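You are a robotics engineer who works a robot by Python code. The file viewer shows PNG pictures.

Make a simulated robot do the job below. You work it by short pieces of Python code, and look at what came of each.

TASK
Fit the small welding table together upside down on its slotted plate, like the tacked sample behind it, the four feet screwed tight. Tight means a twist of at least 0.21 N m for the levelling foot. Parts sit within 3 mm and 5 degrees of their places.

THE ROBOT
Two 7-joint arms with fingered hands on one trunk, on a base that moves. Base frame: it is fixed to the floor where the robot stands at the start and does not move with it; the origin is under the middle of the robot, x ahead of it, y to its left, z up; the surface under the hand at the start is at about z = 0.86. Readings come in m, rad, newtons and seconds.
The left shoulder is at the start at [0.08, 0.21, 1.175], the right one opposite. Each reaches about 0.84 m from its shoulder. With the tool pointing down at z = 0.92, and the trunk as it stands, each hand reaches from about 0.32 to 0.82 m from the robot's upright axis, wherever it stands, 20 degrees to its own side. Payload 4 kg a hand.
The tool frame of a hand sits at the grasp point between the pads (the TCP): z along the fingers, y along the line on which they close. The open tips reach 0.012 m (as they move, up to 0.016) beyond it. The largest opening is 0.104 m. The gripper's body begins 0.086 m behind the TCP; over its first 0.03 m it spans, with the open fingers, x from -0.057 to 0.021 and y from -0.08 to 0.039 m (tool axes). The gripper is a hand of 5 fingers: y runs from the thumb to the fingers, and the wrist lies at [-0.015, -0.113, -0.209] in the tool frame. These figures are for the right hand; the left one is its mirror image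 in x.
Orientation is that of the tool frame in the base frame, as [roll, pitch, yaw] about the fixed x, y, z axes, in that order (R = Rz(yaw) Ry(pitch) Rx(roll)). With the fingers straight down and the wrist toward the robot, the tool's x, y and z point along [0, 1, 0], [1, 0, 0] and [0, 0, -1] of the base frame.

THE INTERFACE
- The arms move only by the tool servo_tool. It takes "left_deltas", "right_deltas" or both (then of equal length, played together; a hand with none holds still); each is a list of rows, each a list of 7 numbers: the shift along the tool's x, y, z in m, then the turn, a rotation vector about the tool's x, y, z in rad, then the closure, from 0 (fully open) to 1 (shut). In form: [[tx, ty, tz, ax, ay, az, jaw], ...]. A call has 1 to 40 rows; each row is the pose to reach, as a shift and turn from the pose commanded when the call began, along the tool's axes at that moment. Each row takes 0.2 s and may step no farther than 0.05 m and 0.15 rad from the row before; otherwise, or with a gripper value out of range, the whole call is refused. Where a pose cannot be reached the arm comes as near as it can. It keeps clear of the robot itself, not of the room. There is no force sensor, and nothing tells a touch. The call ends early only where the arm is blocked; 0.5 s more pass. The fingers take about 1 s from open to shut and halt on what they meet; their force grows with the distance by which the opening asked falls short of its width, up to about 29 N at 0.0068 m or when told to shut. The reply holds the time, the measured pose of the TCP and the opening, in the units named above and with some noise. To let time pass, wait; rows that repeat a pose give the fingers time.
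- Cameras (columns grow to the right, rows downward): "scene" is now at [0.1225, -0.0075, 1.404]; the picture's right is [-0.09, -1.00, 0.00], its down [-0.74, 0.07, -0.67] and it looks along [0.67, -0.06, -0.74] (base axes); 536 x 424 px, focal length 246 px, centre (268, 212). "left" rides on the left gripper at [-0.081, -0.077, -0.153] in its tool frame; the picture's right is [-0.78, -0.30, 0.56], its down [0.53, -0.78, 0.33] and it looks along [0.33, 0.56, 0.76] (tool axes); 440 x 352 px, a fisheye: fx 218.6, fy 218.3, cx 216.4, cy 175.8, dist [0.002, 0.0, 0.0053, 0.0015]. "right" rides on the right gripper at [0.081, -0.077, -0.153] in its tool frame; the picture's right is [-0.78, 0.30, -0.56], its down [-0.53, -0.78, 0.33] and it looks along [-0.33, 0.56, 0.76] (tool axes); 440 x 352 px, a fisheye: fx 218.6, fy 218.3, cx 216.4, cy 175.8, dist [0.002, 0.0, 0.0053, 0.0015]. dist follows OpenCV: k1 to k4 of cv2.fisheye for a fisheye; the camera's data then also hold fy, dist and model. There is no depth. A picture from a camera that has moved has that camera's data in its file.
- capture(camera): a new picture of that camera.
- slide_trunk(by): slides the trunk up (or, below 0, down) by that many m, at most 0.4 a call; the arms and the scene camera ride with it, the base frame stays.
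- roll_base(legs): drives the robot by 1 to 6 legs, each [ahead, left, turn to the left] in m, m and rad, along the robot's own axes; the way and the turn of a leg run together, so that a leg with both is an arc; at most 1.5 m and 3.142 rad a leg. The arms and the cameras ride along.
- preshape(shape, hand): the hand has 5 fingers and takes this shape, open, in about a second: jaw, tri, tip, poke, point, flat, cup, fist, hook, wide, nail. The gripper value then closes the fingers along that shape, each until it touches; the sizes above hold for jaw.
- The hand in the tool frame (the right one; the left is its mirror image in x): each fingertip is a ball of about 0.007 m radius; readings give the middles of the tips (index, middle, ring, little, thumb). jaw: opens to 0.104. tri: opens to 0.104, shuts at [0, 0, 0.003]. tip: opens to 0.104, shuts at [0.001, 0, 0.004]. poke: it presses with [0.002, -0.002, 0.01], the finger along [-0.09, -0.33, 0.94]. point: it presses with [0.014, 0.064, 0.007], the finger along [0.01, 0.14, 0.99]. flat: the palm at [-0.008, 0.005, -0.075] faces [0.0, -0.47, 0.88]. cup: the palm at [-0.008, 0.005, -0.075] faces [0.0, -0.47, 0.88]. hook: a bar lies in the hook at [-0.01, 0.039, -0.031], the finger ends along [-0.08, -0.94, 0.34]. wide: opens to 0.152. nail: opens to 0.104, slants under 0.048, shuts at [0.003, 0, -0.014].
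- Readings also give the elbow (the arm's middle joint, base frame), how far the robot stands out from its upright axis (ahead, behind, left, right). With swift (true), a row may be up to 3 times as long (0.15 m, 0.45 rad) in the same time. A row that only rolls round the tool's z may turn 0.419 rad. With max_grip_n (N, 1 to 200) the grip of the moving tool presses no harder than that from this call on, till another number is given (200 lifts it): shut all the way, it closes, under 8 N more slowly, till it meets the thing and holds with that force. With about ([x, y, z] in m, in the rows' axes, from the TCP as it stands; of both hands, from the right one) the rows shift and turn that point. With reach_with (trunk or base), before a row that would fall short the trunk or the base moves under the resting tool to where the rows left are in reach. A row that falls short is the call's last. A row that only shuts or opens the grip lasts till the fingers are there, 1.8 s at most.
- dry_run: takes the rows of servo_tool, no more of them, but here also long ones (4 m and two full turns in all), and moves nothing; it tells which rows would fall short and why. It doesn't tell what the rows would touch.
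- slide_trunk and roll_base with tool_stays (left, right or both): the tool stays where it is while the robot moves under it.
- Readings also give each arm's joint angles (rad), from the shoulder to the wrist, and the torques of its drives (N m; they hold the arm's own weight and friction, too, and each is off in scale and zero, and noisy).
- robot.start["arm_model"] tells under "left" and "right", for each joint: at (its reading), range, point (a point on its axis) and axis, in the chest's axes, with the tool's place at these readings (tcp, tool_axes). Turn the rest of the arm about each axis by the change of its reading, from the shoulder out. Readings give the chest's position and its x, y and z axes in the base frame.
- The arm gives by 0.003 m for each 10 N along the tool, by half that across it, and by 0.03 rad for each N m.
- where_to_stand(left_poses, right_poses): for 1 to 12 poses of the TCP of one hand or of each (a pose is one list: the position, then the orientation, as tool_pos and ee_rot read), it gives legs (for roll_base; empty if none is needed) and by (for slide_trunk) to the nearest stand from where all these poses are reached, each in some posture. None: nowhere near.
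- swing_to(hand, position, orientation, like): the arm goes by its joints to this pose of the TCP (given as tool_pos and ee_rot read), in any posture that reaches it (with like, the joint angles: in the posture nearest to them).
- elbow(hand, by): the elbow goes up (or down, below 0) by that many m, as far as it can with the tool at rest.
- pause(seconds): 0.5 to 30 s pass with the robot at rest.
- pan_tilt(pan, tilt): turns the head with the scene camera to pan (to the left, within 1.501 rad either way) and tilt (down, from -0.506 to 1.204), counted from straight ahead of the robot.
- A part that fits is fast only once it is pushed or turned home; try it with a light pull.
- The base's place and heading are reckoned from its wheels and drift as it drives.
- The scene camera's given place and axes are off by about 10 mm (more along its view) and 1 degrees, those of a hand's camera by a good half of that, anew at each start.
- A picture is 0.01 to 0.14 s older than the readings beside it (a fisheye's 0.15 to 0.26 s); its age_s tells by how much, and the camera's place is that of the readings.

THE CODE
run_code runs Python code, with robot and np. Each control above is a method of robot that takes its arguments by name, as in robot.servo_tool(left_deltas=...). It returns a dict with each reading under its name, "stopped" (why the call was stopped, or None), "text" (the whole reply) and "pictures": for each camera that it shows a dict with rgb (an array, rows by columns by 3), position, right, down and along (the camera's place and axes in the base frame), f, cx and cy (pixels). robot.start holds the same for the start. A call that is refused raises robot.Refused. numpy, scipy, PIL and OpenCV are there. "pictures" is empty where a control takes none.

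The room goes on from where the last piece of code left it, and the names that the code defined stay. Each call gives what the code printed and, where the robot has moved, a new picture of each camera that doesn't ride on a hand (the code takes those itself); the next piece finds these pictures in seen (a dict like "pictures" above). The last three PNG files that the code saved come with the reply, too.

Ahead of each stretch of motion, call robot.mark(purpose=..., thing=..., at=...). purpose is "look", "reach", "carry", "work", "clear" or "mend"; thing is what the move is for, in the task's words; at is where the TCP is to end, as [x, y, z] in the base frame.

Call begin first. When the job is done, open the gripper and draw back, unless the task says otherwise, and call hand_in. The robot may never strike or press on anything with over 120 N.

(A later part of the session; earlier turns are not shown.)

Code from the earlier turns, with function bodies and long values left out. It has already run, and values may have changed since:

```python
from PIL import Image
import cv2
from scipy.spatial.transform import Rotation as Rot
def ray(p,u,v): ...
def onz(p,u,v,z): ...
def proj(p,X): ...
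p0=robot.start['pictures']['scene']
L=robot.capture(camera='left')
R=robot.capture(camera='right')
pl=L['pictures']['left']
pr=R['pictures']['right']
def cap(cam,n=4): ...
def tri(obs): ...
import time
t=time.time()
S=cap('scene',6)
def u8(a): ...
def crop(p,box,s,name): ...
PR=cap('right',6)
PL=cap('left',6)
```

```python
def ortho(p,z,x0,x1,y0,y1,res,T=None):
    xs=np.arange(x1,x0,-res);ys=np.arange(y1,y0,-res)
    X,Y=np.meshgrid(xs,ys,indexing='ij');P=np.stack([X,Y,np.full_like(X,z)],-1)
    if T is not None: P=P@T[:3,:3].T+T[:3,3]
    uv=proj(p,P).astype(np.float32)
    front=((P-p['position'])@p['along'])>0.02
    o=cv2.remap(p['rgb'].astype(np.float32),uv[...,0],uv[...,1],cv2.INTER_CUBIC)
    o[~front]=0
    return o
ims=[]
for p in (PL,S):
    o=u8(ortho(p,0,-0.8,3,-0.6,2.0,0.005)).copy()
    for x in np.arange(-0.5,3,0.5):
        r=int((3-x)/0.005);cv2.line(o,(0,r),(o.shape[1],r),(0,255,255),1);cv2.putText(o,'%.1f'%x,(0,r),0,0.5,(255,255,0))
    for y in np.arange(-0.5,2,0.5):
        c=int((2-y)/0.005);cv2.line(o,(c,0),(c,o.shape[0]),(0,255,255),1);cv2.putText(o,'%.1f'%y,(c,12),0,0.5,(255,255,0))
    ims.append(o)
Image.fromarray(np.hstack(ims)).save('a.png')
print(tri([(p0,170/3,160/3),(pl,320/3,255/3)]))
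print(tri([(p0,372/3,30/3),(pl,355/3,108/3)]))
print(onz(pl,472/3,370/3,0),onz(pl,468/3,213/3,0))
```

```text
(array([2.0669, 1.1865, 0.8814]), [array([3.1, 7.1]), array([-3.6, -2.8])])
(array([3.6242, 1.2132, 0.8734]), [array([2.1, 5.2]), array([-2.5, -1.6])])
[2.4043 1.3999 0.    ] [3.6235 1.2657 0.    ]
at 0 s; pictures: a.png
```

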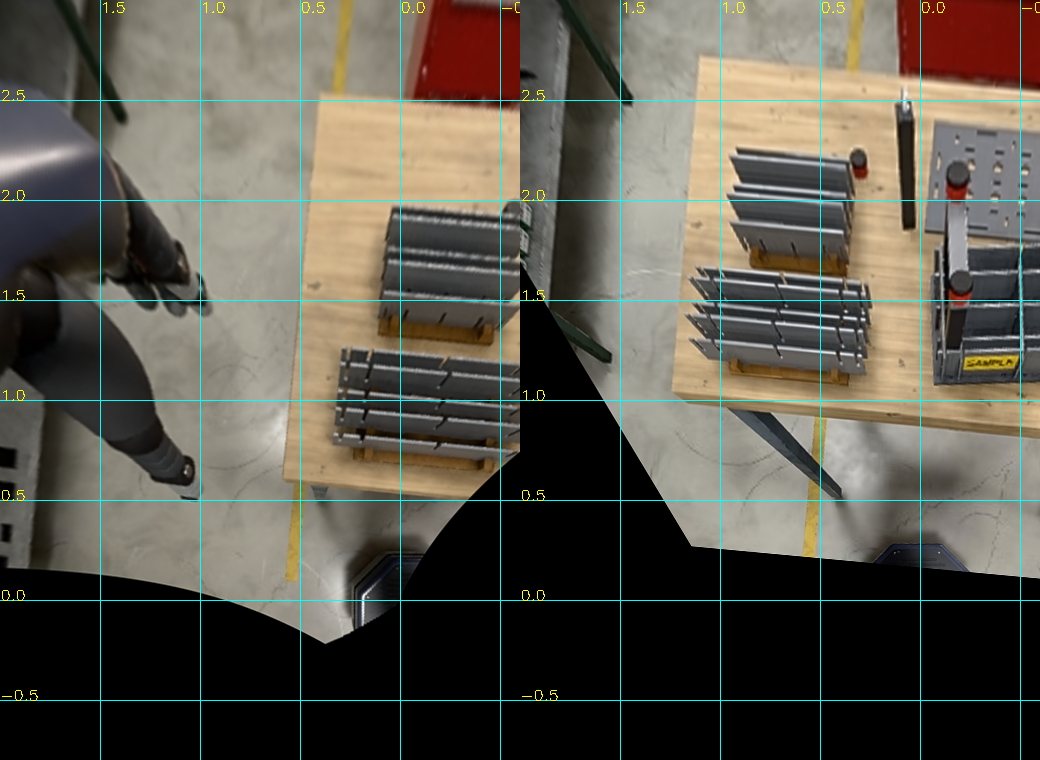

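```python
from scipy.optimize import least_squares
AM=robot.start['arm_model']
def rv(v): return Rot.from_rotvec(v).as_matrix()
def Rz(a): return rv([0,0,a])
def TT(R=np.eye(3),t=(0,0,0)):
    T=np.eye(4);T[:3,:3]=R;T[:3,3]=t;return T
def inv(T): return np.linalg.inv(T)
def app(T,P): return np.asarray(P,float)@T[:3,:3].T+T[:3,3]
def fk(h,q,pts=False):
    m=AM[h];T=np.eye(4);P=[]
    for i in range(7):
        a=np.array(m['axis'][i]);a/=np.linalg.norm(a);c=np.array(m['point'][i])
        P.append(app(T,c))
        R=rv(a*(q[i]-m['at'][i]));T=T@TT(R,c-R@c)
    U,_,Vt=np.linalg.svd(np.array(m['tool_axes']).T)
    T=T@TT(U@Vt,m['tcp'])
    return (T,np.array(P)) if pts else T
def ik(h,T,q0,w=0.002):
    rg=np.array(AM[h]['range']);q0=np.clip(q0,rg[:,0]+1e-3,rg[:,1]-1e-3)
    def f(q):
        F=fk(h,q);return np.r_[F[:3,3]-T[:3,3],0.2*Rot.from_matrix(F[:3,:3]@T[:3,:3].T).as_rotvec(),w*(q-q0)]
    r=least_squares(f,q0,bounds=(rg[:,0],rg[:,1]),xtol=1e-5,ftol=1e-6)
    return r.x,np.linalg.norm(r.fun[:6]),np.min(np.minimum(r.x-rg[:,0],rg[:,1]-r.x))
RD=np.array([[0,1,0],[1,0,0],[0,0,-1.]]).T   # fingers down, y ahead
def Rdown(yaw): return Rz(yaw)@RD
qR=np.array(robot.start['right_joint angles']);qL=np.array(robot.start['left_joint angles'])
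def test(u0,v0,th,zc,targets,h='right',q=None):
    Tb=TT(Rz(np.pi+th),(u0,v0,zc))
    q=(qR if h=='right' else qL) if q is None else q
    for n,(u,v,z,yaw) in targets.items():
        T=inv(Tb)@TT(Rdown(np.pi+yaw),(u,v,z))
        q1,e,mg=ik(h,T,q);q1,e,mg=ik(h,T,q1,0.0003)
        print(n,T[:3,3].round(2),'err %.4f margin %.2f'%(e,mg),q1.round(2),'elbow',fk(h,q1,True)[1][3].round(2))
tg=dict(L5=(0.49,0.298,0.925,0),L5up=(0.49,0.298,1.0,0),L1=(0.63,0.298,0.925,0),S1=(0.82,0.31,0.925,0),Pfar=(0.80,-0.086,0.915,0),Pnear=(0.98,-0.086,0.915,0),SL=(0.89,-0.22,0.915,np.pi/2),SR=(0.89,0.05,0.915,np.pi/2),mid=(0.85,0.1,1.11,0.7))
for a in [(1.374,0.174,0.6,1.175),(1.34,0.15,0.45,1.175),(1.34,0.174,0.6,1.25)]:
    print(a);test(*a,tg)
```

```text
(1.374, 0.174, 0.6, 1.175)
L5 [ 0.66 -0.6  -0.25] err 0.0000 margin 0.23 [ 0.72  1.41 -0.85  0.27  0.77 -0.95  0.1 ] elbow [ 0.29 -0.41 -0.06]
L5up [ 0.66 -0.6  -0.18] err 0.0000 margin 0.24 [ 0.72  1.53 -0.83  0.27  0.78 -1.08  0.1 ] elbow [ 0.29 -0.42 -0.02]
L1 [ 0.54 -0.52 -0.25] err 0.0000 margin 0.64 [ 1.12  1.01 -0.9   1.32  0.54 -1.37  0.41] elbow [ 0.17 -0.44 -0.17]
S1 [ 0.38 -0.43 -0.25] err 0.0000 margin 0.29 [ 1.54  0.6  -1.04  2.11  0.4  -1.72  0.39] elbow [ 0.06 -0.37 -0.25]
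Pfar [ 0.62 -0.11 -0.26] err 0.0000 margin 0.33 [ 0.21  1.14 -1.11  1.22  0.35 -1.68  1.32] elbow [ 0.34 -0.28 -0.13]
Pnear [ 0.47 -0.01 -0.26] err 0.0000 margin 0.00 [ 0.07  1.19 -1.37  1.59  0.56 -2.01  1.85] elbow [ 0.35 -0.25 -0.11]
SL [ 0.62  0.05 -0.26] err 0.0000 margin 0.83 [ 0.03  1.16 -0.88  0.91  1.02 -1.18 -0.35] elbow [ 0.35 -0.24 -0.13]
SR [ 0.47 -0.17 -0.26] err 0.0000 margin 0.45 [ 0.9   0.79 -0.99  1.77  1.1  -1.55 -0.49] elbow [ 0.19 -0.38 -0.22]
mid [ 0.47 -0.23 -0.06] err 0.0000 margin 0.05 [ 0.79  1.31 -0.7   1.87  1.03 -1.95  0.53] elbow [ 0.27 -0.42 -0.09]
(1.34, 0.15, 0.45, 1.175)
L5 [ 0.7  -0.5  -0.25] err 0.0000 margin 0.40 [ 0.63  1.35 -0.86  0.44  0.73 -1.01  0.18] elbow [ 0.3  -0.39 -0.08]
L5up [ 0.7  -0.5  -0.18] err 0.0000 margin 0.41 [ 0.63  1.48 -0.84  0.44  0.76 -1.14  0.17] elbow [ 0.31 -0.4  -0.04]
L1 [ 0.57 -0.44 -0.25] err 0.0000 margin 0.62 [ 1.01  1.01 -0.94  1.38  0.55 -1.39  0.44] elbow [ 0.2  -0.43 -0.17]
S1 [ 0.4  -0.37 -0.25] err 0.0000 margin 0.32 [ 1.52  0.69 -1.21  2.15  0.48 -1.69  0.51] elbow [ 0.07 -0.4  -0.24]
Pfar [ 0.59 -0.02 -0.26] err 0.0000 margin 0.30 [ 0.05  1.14 -1.13  1.25  0.36 -1.71  1.35] elbow [ 0.35 -0.24 -0.13]
Pnear [ 0.43  0.06 -0.26] err 0.0000 margin 0.00 [-0.1   1.22 -1.41  1.6   0.61 -2.01  1.91] elbow [ 0.36 -0.2  -0.1 ]
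SL [ 0.57  0.14 -0.26] err 0.0000 margin 0.83 [-0.11  1.16 -0.92  0.95  1.03 -1.18 -0.3 ] elbow [ 0.35 -0.2  -0.13]
SR [ 0.45 -0.11 -0.26] err 0.0000 margin 0.48 [ 0.78  0.8  -1.06  1.81  1.11 -1.53 -0.44] elbow [ 0.21 -0.37 -0.22]
mid [ 0.46 -0.17 -0.06] err 0.0000 margin 0.06 [ 0.66  1.34 -0.73  1.91  1.07 -1.95  0.58] elbow [ 0.3  -0.4  -0.08]
(1.34, 0.174, 0.6, 1.25)
L5 [ 0.63 -0.58 -0.32] err 0.0000 margin 0.52 [ 0.83  1.18 -0.88  0.56  0.65 -0.93  0.23] elbow [ 0.25 -0.42 -0.13]
L5up [ 0.63 -0.58 -0.25] err 0.0000 margin 0.62 [ 0.86  1.28 -0.86  0.65  0.67 -1.09  0.25] elbow [ 0.25 -0.44 -0.1 ]
L1 [ 0.52 -0.5  -0.32] err 0.0000 margin 0.65 [ 1.21  0.79 -0.97  1.42  0.41 -1.27  0.41] elbow [ 0.13 -0.41 -0.22]
S1 [ 0.35 -0.41 -0.32] err 0.0000 margin 0.43 [ 1.07  0.02 -0.38  2.14  0.06 -1.52 -0.07] elbow [ 0.07 -0.2  -0.3 ]
Pfar [ 0.59 -0.09 -0.34] err 0.0000 margin 0.40 [ 0.2   0.98 -1.18  1.24  0.24 -1.61  1.43] elbow [ 0.31 -0.28 -0.17]
Pnear [ 0.44  0.01 -0.34] err 0.0000 margin 0.03 [-0.02  0.85 -1.27  1.55  0.18 -1.98  1.77] elbow [ 0.3  -0.23 -0.2 ]
SL [ 0.59  0.07 -0.34] err 0.0000 margin 0.92 [ 0.03  1.01 -0.97  0.96  0.96 -1.04 -0.3 ] elbow [ 0.33 -0.24 -0.17]
SR [ 0.44 -0.15 -0.34] err 0.0000 margin 0.64 [ 1.09  0.64 -1.3   1.81  0.99 -1.37 -0.54] elbow [ 0.14 -0.37 -0.24]
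mid [ 0.45 -0.22 -0.14] err 0.0000 margin 0.13 [ 0.87  1.09 -0.87  2.08  0.89 -1.88  0.58] elbow [ 0.23 -0.42 -0.15]
at 0 s; pictures: none, as the robot has not moved
```

```python
robot.mark(purpose='look',thing='way round the bench',at=list(robot.start['right_tool_pos']))
r=robot.pan_tilt(pan=1.2,tilt=0.9)
print(r['text'])
S1=cap('scene',2)
```

```text
time: 1.9
left_tool_pos: [0.4784, 0.4704, 1.1035]
left_ee_rot: [-3.14, 0.002, 1.572]
left_gripper_width: 0.1036
left_shape: jaw
left_fingertips: [[-0.0059, 0.0577, 0.003], [0.0107, 0.0595, 0.0048], [0.0283, 0.0596, 0.0002], [0.0431, 0.057, -0.0188], [0.0005, -0.0596, 0.0022]]
left_joint angles: [1.363, 1.464, -0.902, 1.464, 1.361, -1.571, -0.005]
left_joint torques: [0.96, 13.67, 5.16, 1.09, 0.0, 0.72, 0.11]
left_elbow: [0.1246, 0.5042, 1.1299]
right_tool_pos: [0.4974, -0.2674, 1.1739]
right_ee_rot: [-3.14, 0.0, 1.57]
right_gripper_width: 0.1035
right_shape: jaw
right_fingertips: [[0.0058, 0.058, 0.0034], [-0.011, 0.0587, 0.0036], [-0.0283, 0.0595, -0.0009], [-0.0428, 0.0577, -0.0194], [-0.0004, -0.0597, 0.0021]]
right_joint angles: [0.78, 1.504, -0.614, 1.669, 1.061, -2.014, 0.506]
right_joint torques: [0.65, 11.85, 1.59, 1.21, -0.53, 0.89, 0.02]
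right_elbow: [0.2846, -0.4255, 1.1385]
trunk travel left (down, up): [-0.55, 0.29]
robot x, y, heading: [0.0018, 0.0021, 0.0]
stands out: [0.573, 0.27, 0.558, 0.503]
chest position: [0.003, 0.0012, 1.1749]
chest axes: [[1.0, 0.0, -0.0024], [0.0, 1.0, -0.0006], [0.0024, 0.0006, 1.0]]
head pan, tilt: [1.201, 0.901]
at 2 s; pictures: scene
```

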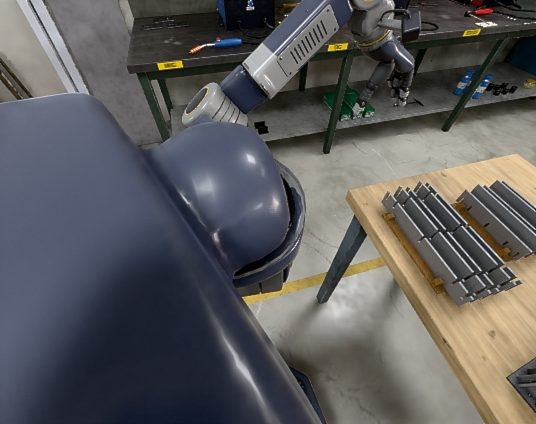

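```python
TU0=TT(Rz(np.radians(-6.0)))   # bench (u,v) -> base
def se2(x,y,a): return TT(Rz(a),(x,y,0))
def leg_between(A,B):
    D=inv(A)@B;a=np.arctan2(D[1,0],D[0,0]);t=D[:2,3]
    if abs(a)<1e-6: return [t[0],t[1],a]
    V=np.array([[np.sin(a),-(1-np.cos(a))],[1-np.cos(a),np.sin(a)]])/a
    w=np.linalg.solve(V,t);return [float(w[0]),float(w[1]),float(a)]
cur=se2(*r['robot x, y, heading'])
W=[TU0@se2(0.10,0.70,np.radians(-25)),TU0@se2(0.52,0.97,np.radians(-72)),TU0@se2(1.05,0.95,np.radians(-108))]
legs=[];A=cur
for B in W: legs.append(leg_between(A,B));A=B
print(legs,W[-1][:2,3])
robot.mark(purpose='reach',thing='far side of the bench, in front of the slotted plate',at=[0.72,0.47,1.17])
robot.pan_tilt(pan=0.25,tilt=0.85)
r=robot.roll_base(legs=legs)
print(r['text'])
S2=cap('scene',3)
```

```text
[[-0.018300501126820738, 0.713065798908823, -0.5410520681182421], [0.07825815640913705, 0.5075808877199623, -0.8203047484373348], [0.020332814769261017, 0.5388195913854172, -0.6283185307179586]] [1.1436 0.835 ]
time: 13.6
left_tool_pos: [1.3783, 0.1869, 1.1038]
left_ee_rot: [-3.138, 0.002, -0.445]
left_gripper_width: 0.1036
left_shape: jaw
left_fingertips: [[-0.0059, 0.0577, 0.003], [0.0107, 0.0595, 0.0048], [0.0283, 0.0596, 0.0002], [0.0431, 0.057, -0.0188], [0.0005, -0.0596, 0.0022]]
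left_joint angles: [1.363, 1.464, -0.902, 1.464, 1.361, -1.569, -0.007]
left_joint torques: [0.92, 13.22, 5.03, 1.09, 0.05, 0.73, 0.06]
left_elbow: [1.5607, 0.4932, 1.128]
right_tool_pos: [0.7046, 0.4886, 1.1727]
right_ee_rot: [3.142, 0.002, -0.448]
right_gripper_width: 0.1035
right_shape: jaw
right_fingertips: [[0.0058, 0.058, 0.0034], [-0.011, 0.0587, 0.0036], [-0.0283, 0.0595, -0.0009], [-0.0428, 0.0577, -0.0194], [-0.0004, -0.0597, 0.0021]]
right_joint angles: [0.78, 1.504, -0.614, 1.669, 1.061, -2.014, 0.506]
right_joint torques: [0.59, 12.44, 1.88, 0.73, -0.44, 0.78, 0.1]
right_elbow: [0.6517, 0.7516, 1.1381]
trunk travel left (down, up): [-0.55, 0.29]
robot x, y, heading: [1.1585, 0.8241, -2.015]
stands out: [0.573, 0.27, 0.559, 0.503]
chest position: [1.1603, 0.8192, 1.1747]
chest axes: [[-0.4315, -0.9021, -0.0025], [0.9021, -0.4315, -0.001], [-0.0001, -0.0027, 1.0]]
head pan, tilt: [0.248, 0.848]
at 14 s; pictures: scene
```

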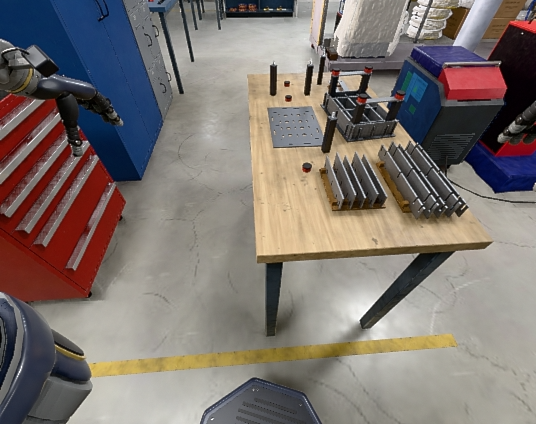

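```python
crop(S2,(240,40,500,270),5.5,'a.png')
for n,(u,v,z) in dict(cFL=(256.5,254.5,.86),cNL=(493,241,.86),cFR=(247.5,75,.86),cab=(90,298,0),cab2=(124,222,0),blue=(141,180,0),legF=(271,336,0),legN=(364,329,0),b1=(253,378,0.0)).items():
    X=onz(S2,u,v,z);print(n,X,app(inv(TU0),X))
PL2=cap('left',2);PR2=cap('right',3)
crop(PR2,(0,0,440,352),3,'b.png')
```

```text
cFL [1.0931 0.3747 0.86  ] [1.0479 0.4869 0.86  ]
cNL [0.4695 0.4572 0.86  ] [0.4192 0.5037 0.86  ]
cFR [ 0.9462 -0.8074  0.86  ] [ 1.0255 -0.7041  0.86  ]
cab [ 2.0311 -0.0514  0.    ] [2.0253 0.1612 0.    ]
cab2 [ 1.9407 -0.6107  0.    ] [ 1.994  -0.4045  0.    ]
blue [ 1.8821 -1.0696  0.    ] [ 1.9836 -0.867   0.    ]
legF [1.0426 0.3539 0.    ] [0.9999 0.4609 0.    ]
legN [0.5474 0.4178 0.    ] [0.5008 0.4727 0.    ]
b1 [1.1644 0.5177 0.    ] [1.104  0.6366 0.    ]
at 14 s; pictures: a.png, b.png
```

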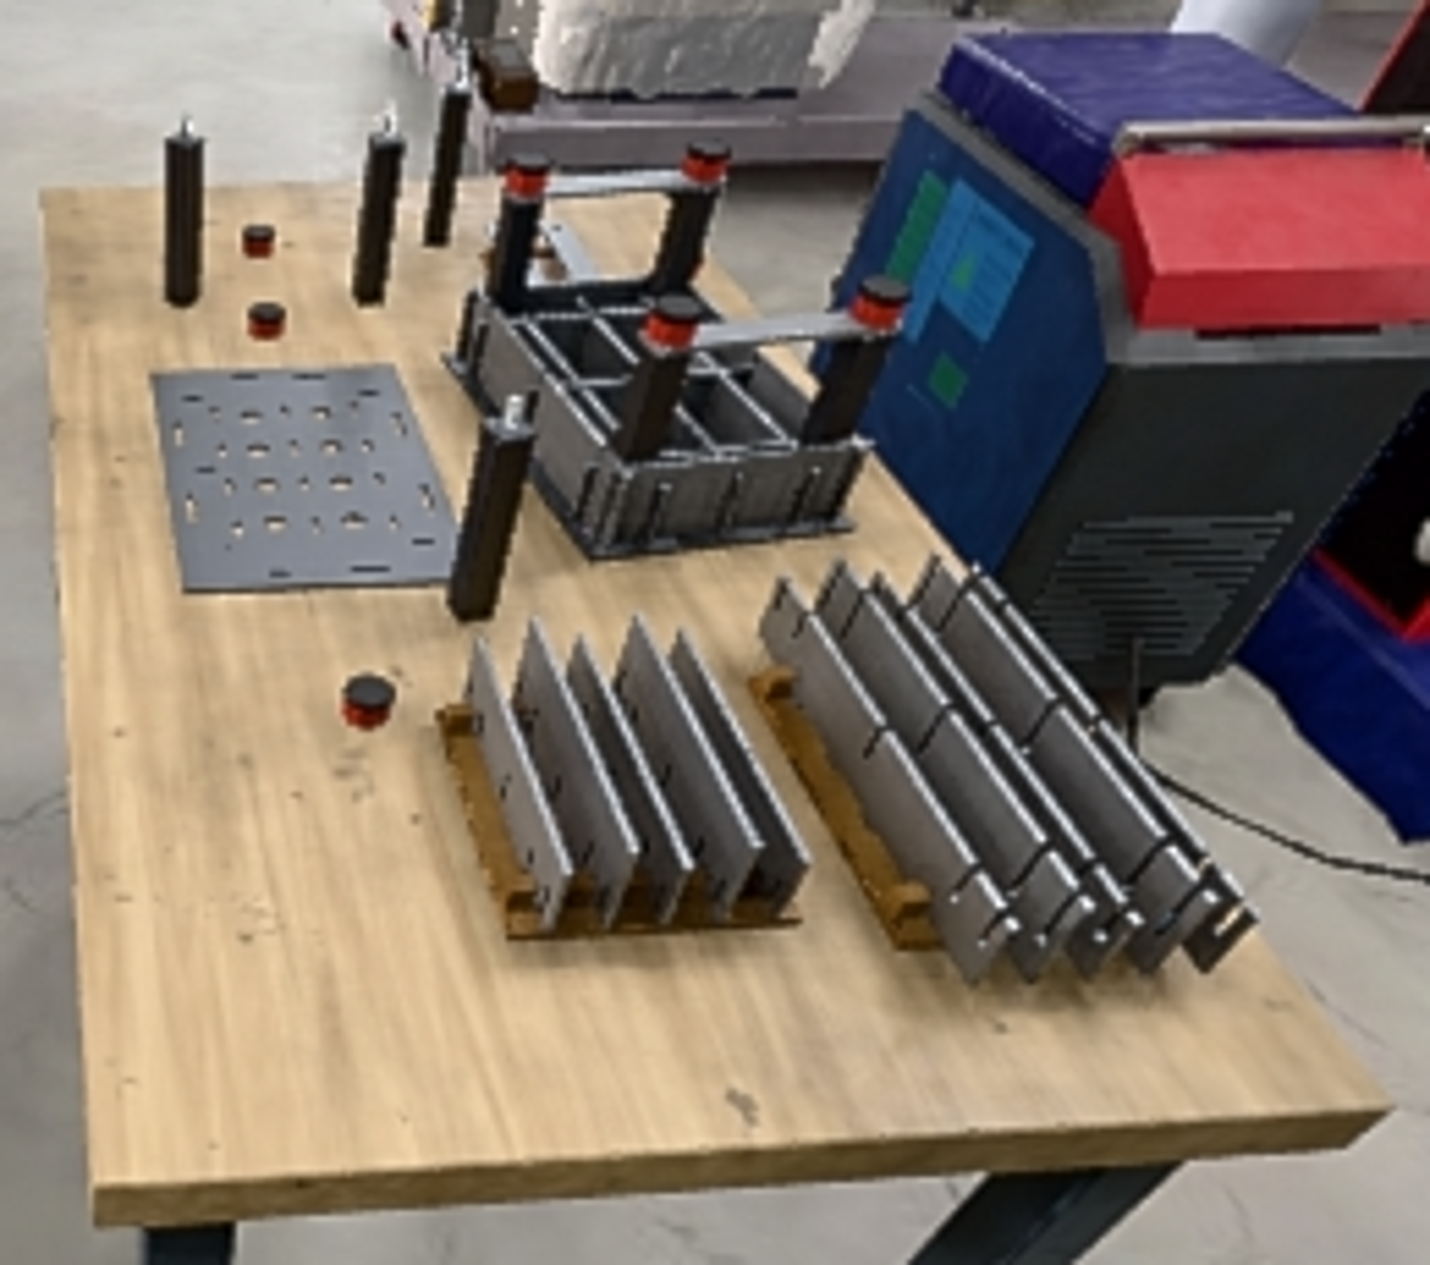

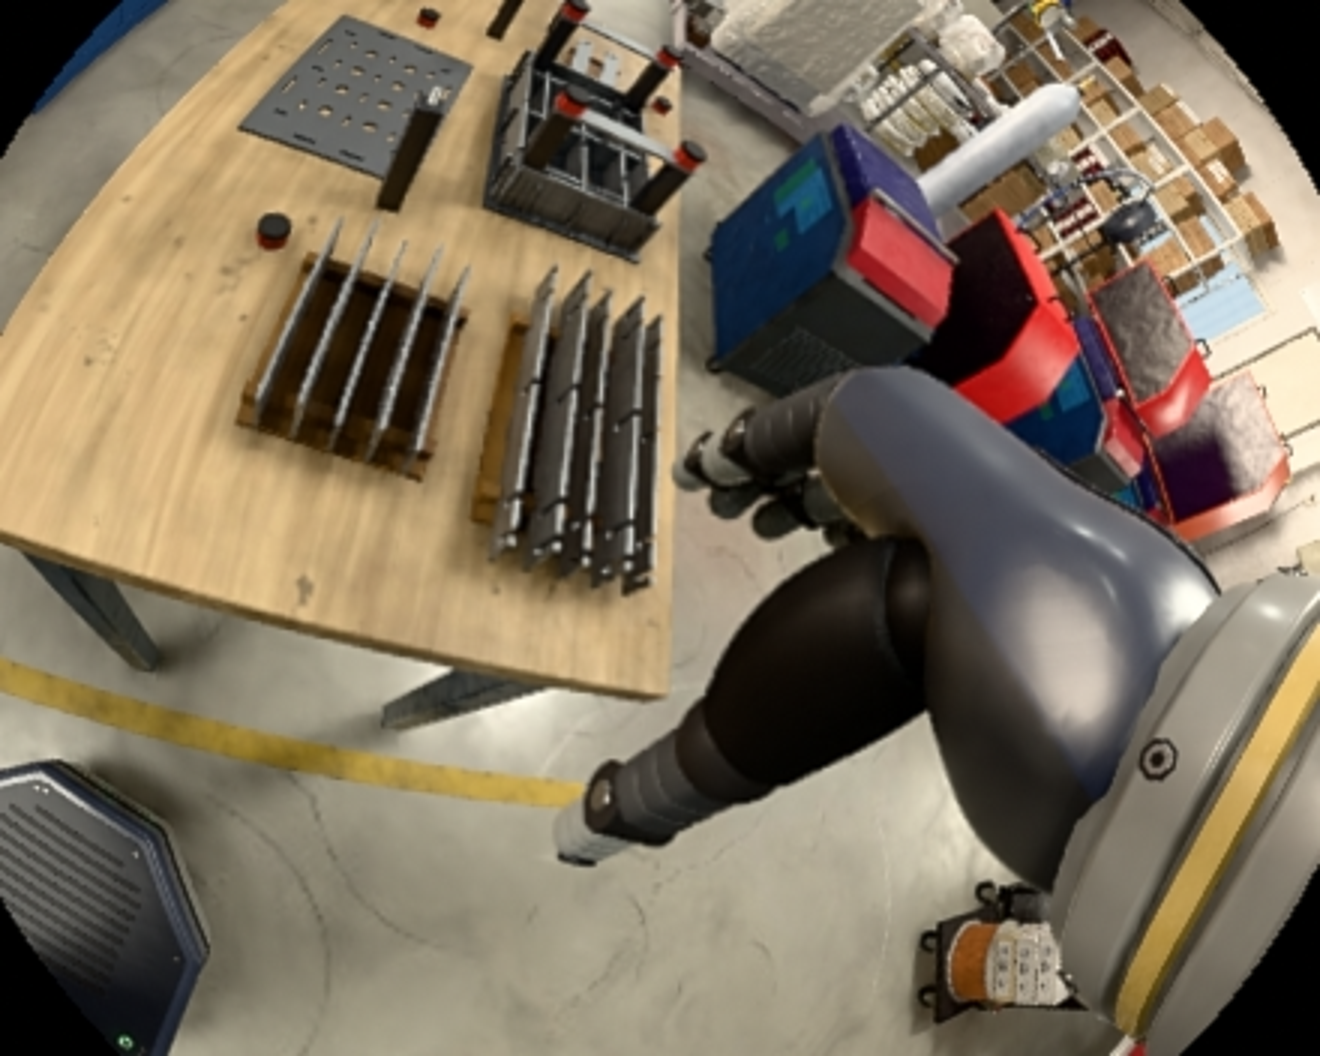

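```python
cur=se2(*r['robot x, y, heading'])
W=[TU0@se2(1.40,0.62,np.radians(-135)),TU0@se2(1.315,0.14,np.radians(-154))]
legs=[];A=cur
for B in W: legs.append(leg_between(A,B));A=B
print(legs,W[-1][:2,3])
robot.mark(purpose='reach',thing='stand in front of the slotted plate and the rib racks',at=[0.78,0.08,1.17])
robot.pan_tilt(pan=-0.1,tilt=0.98)
r=robot.roll_base(legs=legs)
print(r['text'])
S3=cap('scene',4);PR3=cap('right',4);PL3=cap('left',3)
crop(S3,(100,80,500,330),3.6,'a.png')
crop(PR3,(0,0,440,352),3,'b.png')
crop(PL3,(0,0,440,352),2,'c.png')
```

```text
[[0.09395892992849328, 0.45732331056710446, -0.44591424531200446], [0.3495365982651438, 0.34298508052468646, -0.33161255787892274]] [1.3224 0.0018]
time: 20.6
left_tool_pos: [1.0382, -0.6149, 1.1027]
left_ee_rot: [-3.137, 0.0, -1.221]
left_gripper_width: 0.1036
left_shape: jaw
left_fingertips: [[-0.0059, 0.0577, 0.003], [0.0107, 0.0595, 0.0048], [0.0283, 0.0596, 0.0002], [0.0431, 0.057, -0.0188], [0.0005, -0.0596, 0.0022]]
left_joint angles: [1.363, 1.464, -0.904, 1.463, 1.36, -1.569, -0.007]
left_joint torques: [1.09, 13.59, 5.1, 1.51, 0.09, 0.67, 0.08]
left_elbow: [1.3818, -0.526, 1.1309]
right_tool_pos: [0.7669, 0.0741, 1.1734]
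right_ee_rot: [-3.138, 0.001, -1.222]
right_gripper_width: 0.1035
right_shape: jaw
right_fingertips: [[0.0058, 0.058, 0.0034], [-0.011, 0.0587, 0.0036], [-0.0283, 0.0595, -0.0009], [-0.0428, 0.0577, -0.0194], [-0.0004, -0.0597, 0.0021]]
right_joint angles: [0.78, 1.503, -0.614, 1.669, 1.061, -2.014, 0.504]
right_joint torques: [0.88, 12.4, 1.76, 1.04, -0.43, 0.73, 0.11]
right_elbow: [0.9139, 0.2924, 1.1402]
trunk travel left (down, up): [-0.55, 0.29]
robot x, y, heading: [1.3261, -0.0089, -2.796]
stands out: [0.574, 0.27, 0.559, 0.503]
chest position: [1.3244, -0.0105, 1.1751]
chest axes: [[-0.9397, -0.3419, -0.0029], [0.3419, -0.9397, -0.001], [-0.0024, -0.002, 1.0]]
head pan, tilt: [-0.099, 0.979]
at 21 s; pictures: scene, a.png, b.png, c.png
```

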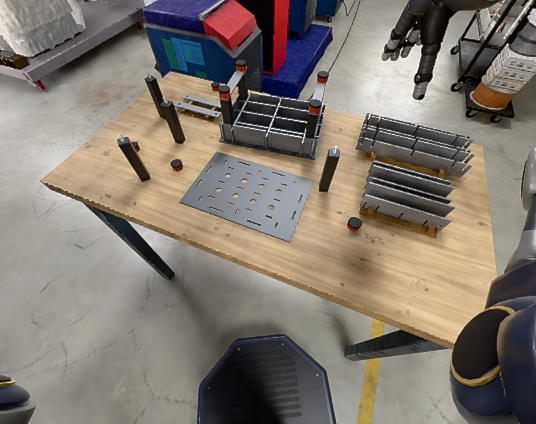

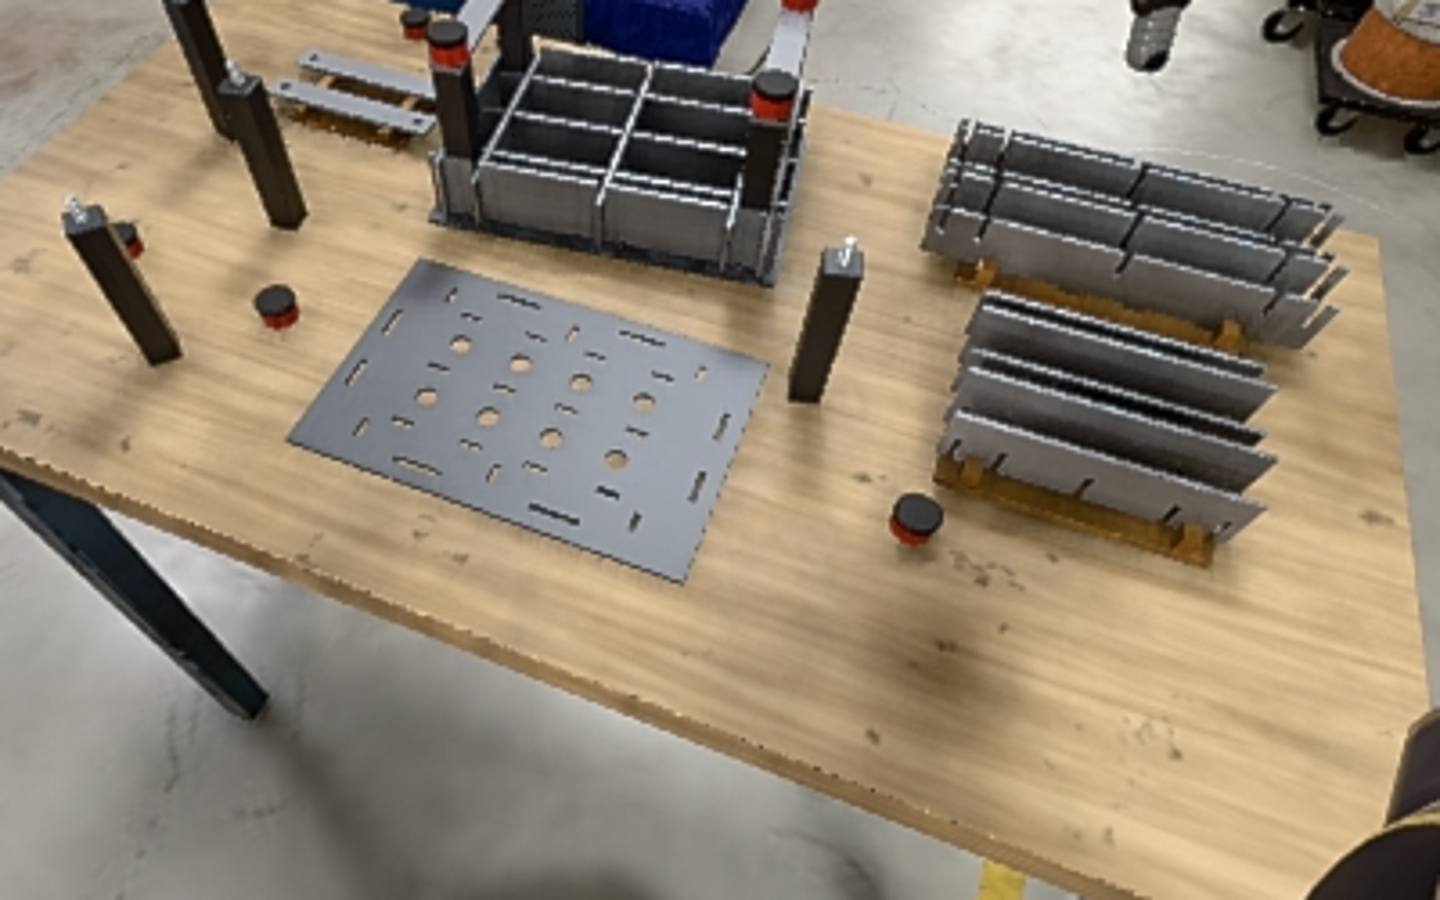

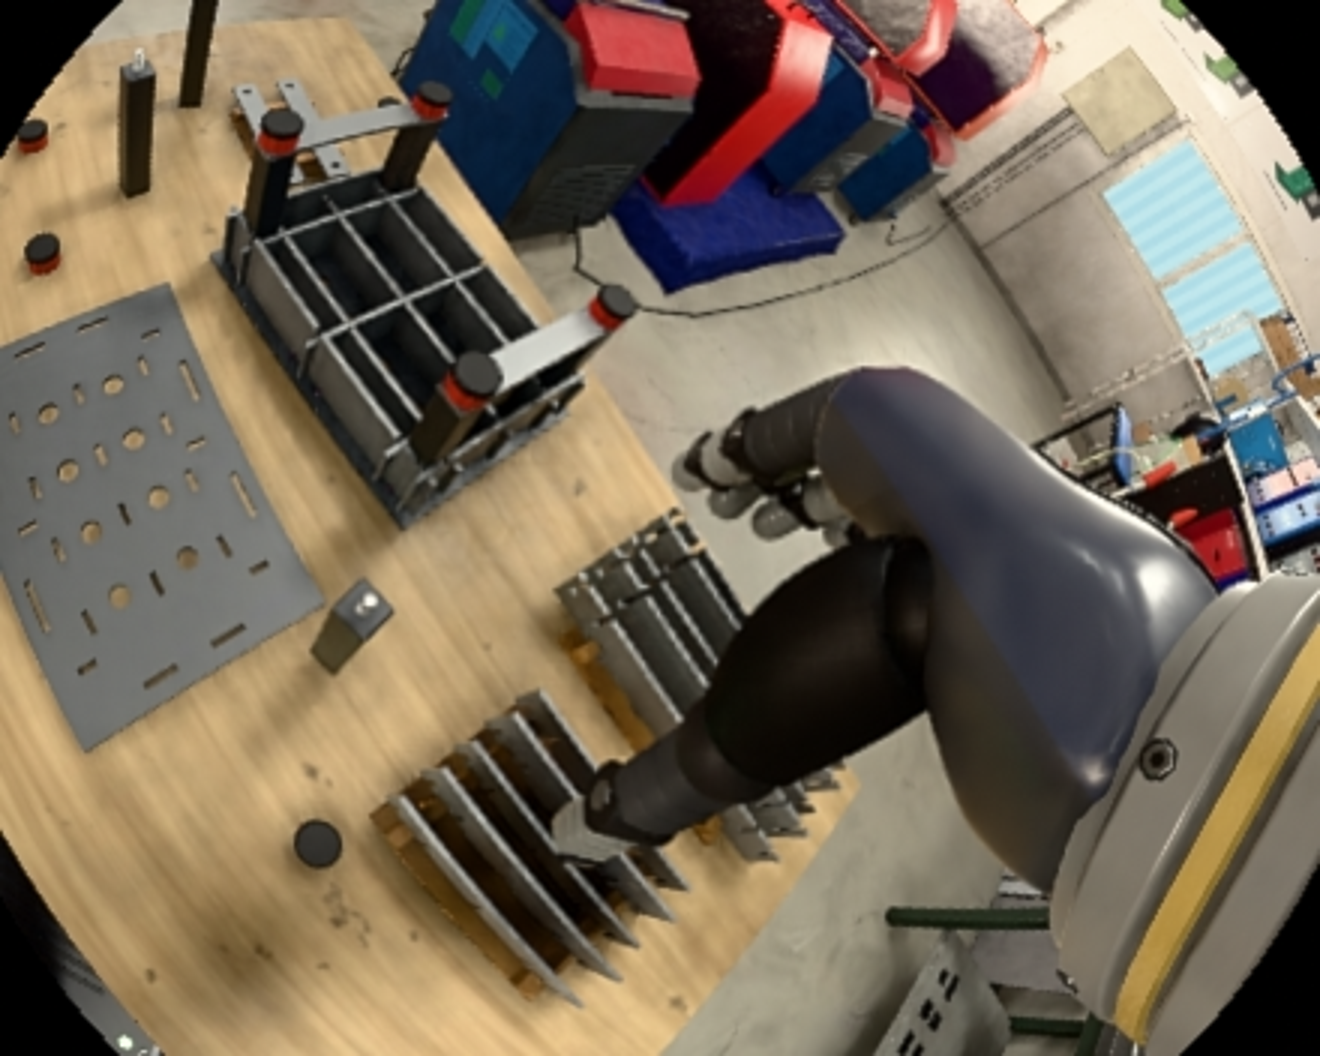

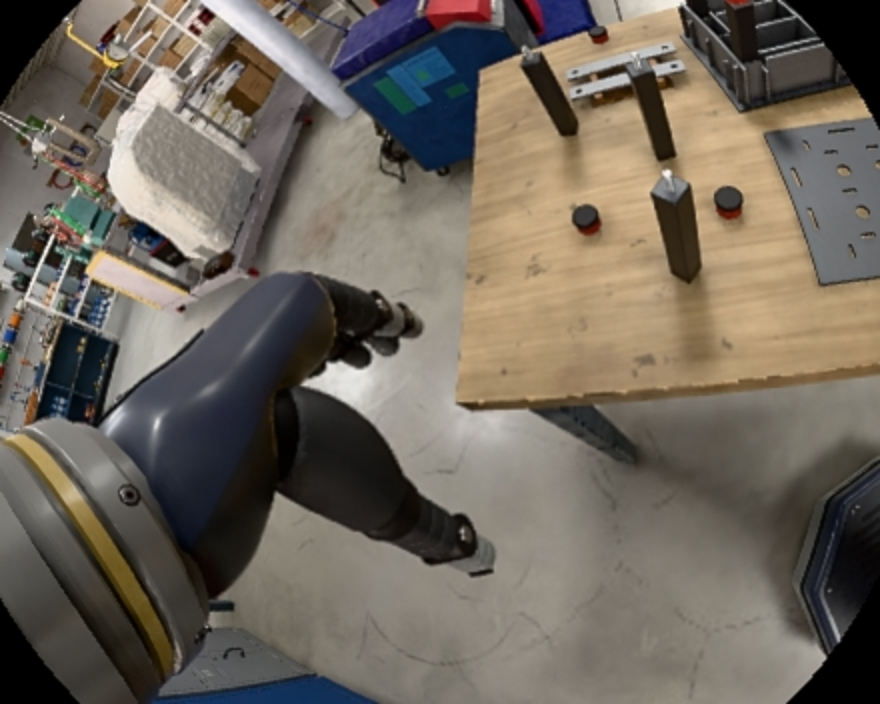

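```python
def fixp(p):
    M=np.array([p['right'],p['down'],p['along']]).T;U,_,Vt=np.linalg.svd(M);M=U@Vt
    p['right'],p['down'],p['along']=M.T;return p
for p in (S,PR,PL,S1,S2,PR2,PL2,S3,PR3,PL3): fixp(p)
cs=np.array([(287,440),(421,259),(770,364),(685,581)])/3.6+np.array([100,80])-0.5
C=onz(S3,cs[:,0],cs[:,1],0.864);print(C,[np.linalg.norm(C[i]-C[(i+1)%4]) for i in range(4)])
ctr=C.mean(0);ex=(C[1]+C[2]-C[0]-C[3]);ang=np.arctan2(ex[1],ex[0]);print(ctr,np.degrees(ang))
TP=se2(ctr[0],ctr[1],ang)
def grid(o,x0,x1,y0,y1,res,step):
    o=u8(o).copy()
    for x in np.arange(np.ceil(x0/step)*step,x1,step):
        r_=int(round((x1-x)/res));cv2.line(o,(0,r_),(12,r_),(0,0,255),1);cv2.putText(o,'%d'%round(x*1000),(14,r_+4),0,0.4,(0,0,255))
    for y in np.arange(np.ceil(y0/step)*step,y1,step):
        c=int(round((y1-y)/res));cv2.line(o,(c,0),(c,12),(0,0,255),1);cv2.putText(o,'%d'%round(y*1000),(c-10,24),0,0.4,(0,0,255))
    return o
b=(-0.13,0.13,-0.18,0.18,0.0005)
Image.fromarray(np.hstack([grid(ortho(p,0.864,*b,T=TP),*b,0.02) for p in (S3,PR3)])).save('a.png')
```

```text
[[ 0.9033 -0.3626  0.864 ]
 [ 0.6981 -0.336   0.864 ]
 [ 0.7419 -0.0284  0.864 ]
 [ 0.9446 -0.0553  0.864 ]] [np.float64(0.2068415191976716), np.float64(0.31067713234566796), np.float64(0.2044548308774056), np.float64(0.3100684444898962)]
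[ 0.822  -0.1956  0.864 ] 172.50912868675013
at 21 s; pictures: a.png
```

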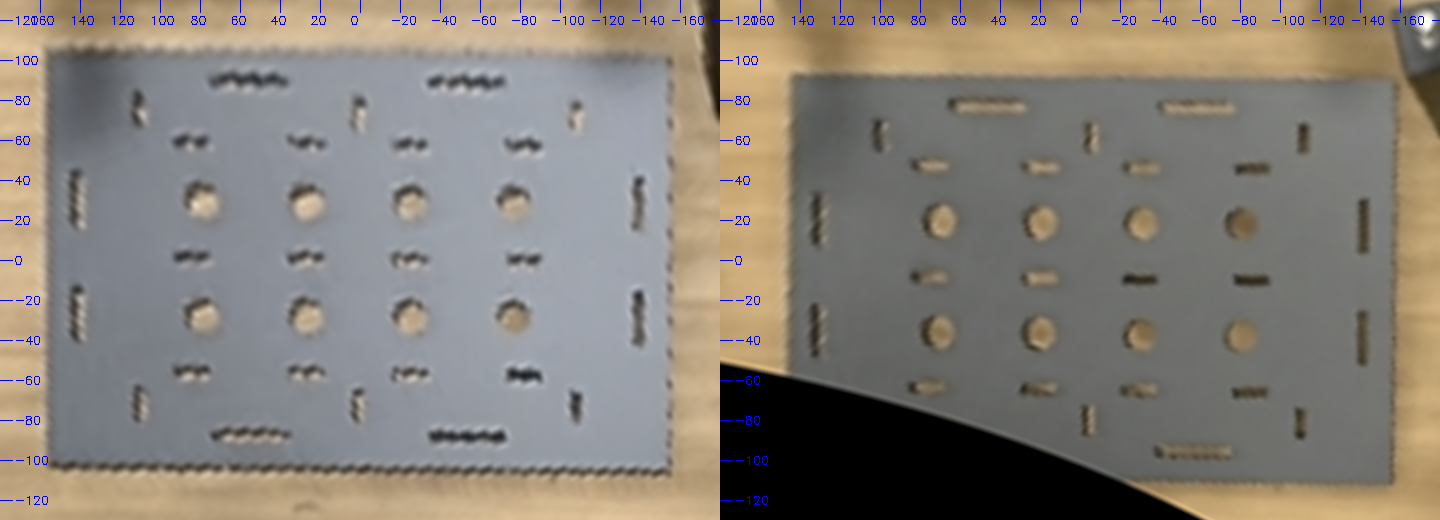

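```python
lib = r'''
import numpy as np, cv2
from scipy.spatial.transform import Rotation as Rot
from scipy.optimize import least_squares
from scipy import ndimage as ndi
def T6(x): return TT(rv(x[3:6]),x[:3])
def v6(T): return np.r_[T[:3,3],Rot.from_matrix(T[:3,:3]).as_rotvec()]
def camT(p): return TT(np.array([p['right'],p['down'],p['along']]).T,p['position'])
def withT(p,T):
    q=dict(p);q['position']=T[:3,3].copy();q['right'],q['down'],q['along']=T[:3,0].copy(),T[:3,1].copy(),T[:3,2].copy();return q
def seg(a,b,n,m=0.12):
    a=np.array(a,float);b=np.array(b,float);t=np.linspace(m,1-m,n)[:,None] if n>1 else np.array([[0.5]])
    d=(b-a)/max(np.linalg.norm(b-a),1e-9)
    return np.hstack([a+(b-a)*t,np.tile(d,(len(t),1))])
def rect(cx,cy,hx,hy,z,nx,ny):
    o=[]
    for s in(-1,1):
        if nx:o.append(seg((cx-hx,cy+s*hy,z),(cx+hx,cy+s*hy,z),nx,0.5/(nx+1)+0.04))
        if ny:o.append(seg((cx+s*hx,cy-hy,z),(cx+s*hx,cy+hy,z),ny,0.5/(ny+1)+0.04))
    return np.vstack(o)
def circ(cx,cy,r,z,n):
    a=np.arange(n)*2*np.pi/n
    return np.stack([cx+r*np.cos(a),cy+r*np.sin(a),np.full(n,z),-np.sin(a),np.cos(a),0*a],1)
def appE(T,E): return np.hstack([app(T,E[:,:3]),E[:,3:]@T[:3,:3].T])
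def valid_px(p,uv):
    H,W=p['rgb'].shape[:2]
    ok=(uv[:,0]>4)&(uv[:,0]<W-5)&(uv[:,1]>4)&(uv[:,1]<H-5)
    if 'dist' in p: ok&=np.hypot(uv[:,0]-p['cx'],uv[:,1]-p['cy'])<236
    if p.get('mask') is not None:
        ii=np.clip(np.round(uv).astype(int),0,[W-1,H-1]);ok&=~p['mask'][ii[:,1],ii[:,0]]
    return ok
def find_edges(p,E,w,ming=5.,pol=None):
    uv=proj(p,E[:,:3]);t=proj(p,E[:,:3]+E[:,3:]*1e-4)-uv;t/=np.maximum(np.linalg.norm(t,axis=1,keepdims=True),1e-12)
    n=np.stack([-t[:,1],t[:,0]],1);ds=0.25;s=np.arange(-w-0.75,w+0.751,ds)
    img=np.asarray(p['rgb'],np.float32);prof=0
    for k in(-0.8,0,0.8):
        q=(uv[:,None]+n[:,None]*s[None,:,None]+t[:,None]*k).astype(np.float32)
        prof=prof+cv2.remap(img,q[...,0],q[...,1],cv2.INTER_CUBIC)/3
    g=(prof[:,4:]-prof[:,:-4]);s2=s[2:-2]
    G=np.sqrt((g**2).mean(2))
    loc=(G[:,1:-1]>=G[:,:-2])&(G[:,1:-1]>G[:,2:])
    sc=np.where(loc,np.sqrt(G[:,1:-1])*np.exp(-0.5*(s2[1:-1]/(0.7*w))**2),0)
    if pol is not None:
        sg=np.sign(g.mean(2))[:,1:-1];sc=np.where((pol[:,None]==0)|(sg==pol[:,None]),sc,0)
    i=sc.argmax(1)+1;r=np.arange(len(E));a,b,c=G[r,i-1],G[r,i],G[r,i+1]
    off=s2[i]+ds*0.5*(a-c)/np.minimum(a-2*b+c,-1e-6)
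    ok=(sc.max(1)>0)&(b>ming)&valid_px(p,uv)&(((E[:,:3]-p['position'])@p['along'])>0.01)
    return uv+n*off[:,None],n,ok,b
def efit(x0,build,ws=(4,2.5,1.5,1.2,1.2),prior=None,fs=0.3,verbose=True,scale=None):
    """build(x)->list of (cam,E[,okmask]); prior(x)->residual vector in px-like units"""
    x=np.array(x0,float)
    for w in ws:
        M=[]
        for it in build(x):
            q,n,ok,g=find_edges(it[0],it[1],w)
            if len(it)>2 and it[2] is not None: ok&=it[2]
            M.append((q[ok],n[ok],ok,np.minimum(1,np.sqrt(g[ok]/25))))
        def f(x):
            o=[((proj(it[0],it[1][m[2],:3])-m[0])*m[1]).sum(1)*m[3] for it,m in zip(build(x),M)]
            o=[np.sign(e)*max(fs,w/4)*np.sqrt(np.log1p((e/max(fs,w/4))**2)) for e in o]
            if prior is not None:o.append(prior(x))
            return np.concatenate(o)
        def jac(x):
            f0=f(x);return np.stack([(f(x+np.eye(len(x))[i]*1e-6)-f0)/1e-6 for i in range(len(x))],1)
        r=least_squares(f,x,jac=jac,x_scale='jac',max_nfev=12);x=r.x
    st=[]
    for it,m in zip(build(x),M):
        e=((proj(it[0],it[1][m[2],:3])-m[0])*m[1]).sum(1);st.append('%d/%d %.2f'%(len(e),len(it[1]),np.median(np.abs(e))*1.48 if len(e) else 0))
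    try: sd=np.sqrt(np.diag(np.linalg.inv(r.jac.T@r.jac)))*0.3
    except Exception: sd=None
    if verbose:print('fit:',st)
    return x,sd
def overlay(p,Es,box=None,s=4,gain=1.0,lines=None):
    H,W=p['rgb'].shape[:2];box=box or (0,0,W,H)
    im=cv2.resize(np.asarray(p['rgb'],np.float32)[box[1]:box[3],box[0]:box[2]],None,fx=s,fy=s,interpolation=cv2.INTER_CUBIC)
    im=u8(255*(np.clip(im,0,255)/255)**(1/gain)).copy()
    cols=[(0,255,0),(255,0,255),(0,255,255),(255,255,0),(255,80,0),(80,120,255)]
    for k,E in enumerate(Es):
        if len(E)==0: continue
        uv=(proj(p,np.asarray(E)[:,:3])-np.array(box[:2])+0.5)*s-0.5
        for u,v in uv:
            if abs(u)<5000 and abs(v)<5000:cv2.circle(im,(int(round(u*16)),int(round(v*16))),18,cols[k%6],-1,cv2.LINE_AA,4)
    return im
def sv(im,n): Image.fromarray(u8(im)).save(n)
'''
exec(lib)
G0=dict(hx=100,hy=150,x1=55.5,x2=86,y1=105.5,y2=136,w=4.8,ti1=25,ti2=80,li=16,to=52,lo=36,si=71,lsi=15,so=28,lso=26,ox=28,oy1=25,oy2=75,r=8)
def plateE(g):
    g={k:v/1000 for k,v in g.items()};o=[rect(0,0,g['hx'],g['hy'],0,40,60)];w=g['w']/2
    for s in(-1,1):
        for x in(-g['x1'],0,g['x1']):
            for y in(g['ti1'],g['ti2']):o.append(rect(x,s*y,w,g['li']/2,0,1,4))
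        for t in(-1,1):
            o.append(rect(t*g['x2'],s*g['to'],w,g['lo']/2,0,1,9))
            o.append(rect(t*g['so'],s*g['y2'],g['lso']/2,w,0,7,1))
            for y in(g['oy1'],g['oy2']):o.append(circ(t*g['ox'],s*y,g['r'],0,16))
        for y in(-g['y1'],0,g['y1']):o.append(rect(s*g['si'],y,g['lsi']/2,w,0,4,1))
    return np.vstack(o)
def pnp(p,T0,E,ws=(6,4,2.5,1.5,1.2,1.2),ok=None):
    x,sd=efit(np.zeros(6),lambda x:[(p,appE(T0@T6(x),E),ok)],ws,prior=lambda x:x*np.r_[[20]*3,[5]*3])
    return T0@T6(x)
E0=plateE(G0)
Ta=pnp(S3,TP@TT(t=(0,0,0.864))@TT(t=S3['along']@TP[:3,:3]*-0.018),E0)
Tb=pnp(PR3,TP@TT(t=(-0.009,-0.006,0.866)),E0)
for T in(Ta,Tb):print(T[:3,3],Rot.from_matrix(T[:3,:3]).as_euler('xyz',degrees=True))
sv(overlay(S3,[appE(Ta,E0)],(170,140,330,250),7),'a.png');sv(overlay(PR3,[appE(Tb,E0)],(0,85,120,260),6),'b.png')
print(np.std([q['position'] for q in PR3['all']],0),np.std([q['along'] for q in PR3['all']],0))
```

```text
fit: ['652/652 0.20']
fit: ['565/652 0.20']
[ 0.8329 -0.1921  0.8804] [  0.6741  -0.3444 172.3569]
[ 0.8321 -0.1904  0.8692] [ -0.628   -0.1263 171.7791]
[0. 0. 0.] [0. 0. 0.]
at 21 s; pictures: a.png, b.png
```

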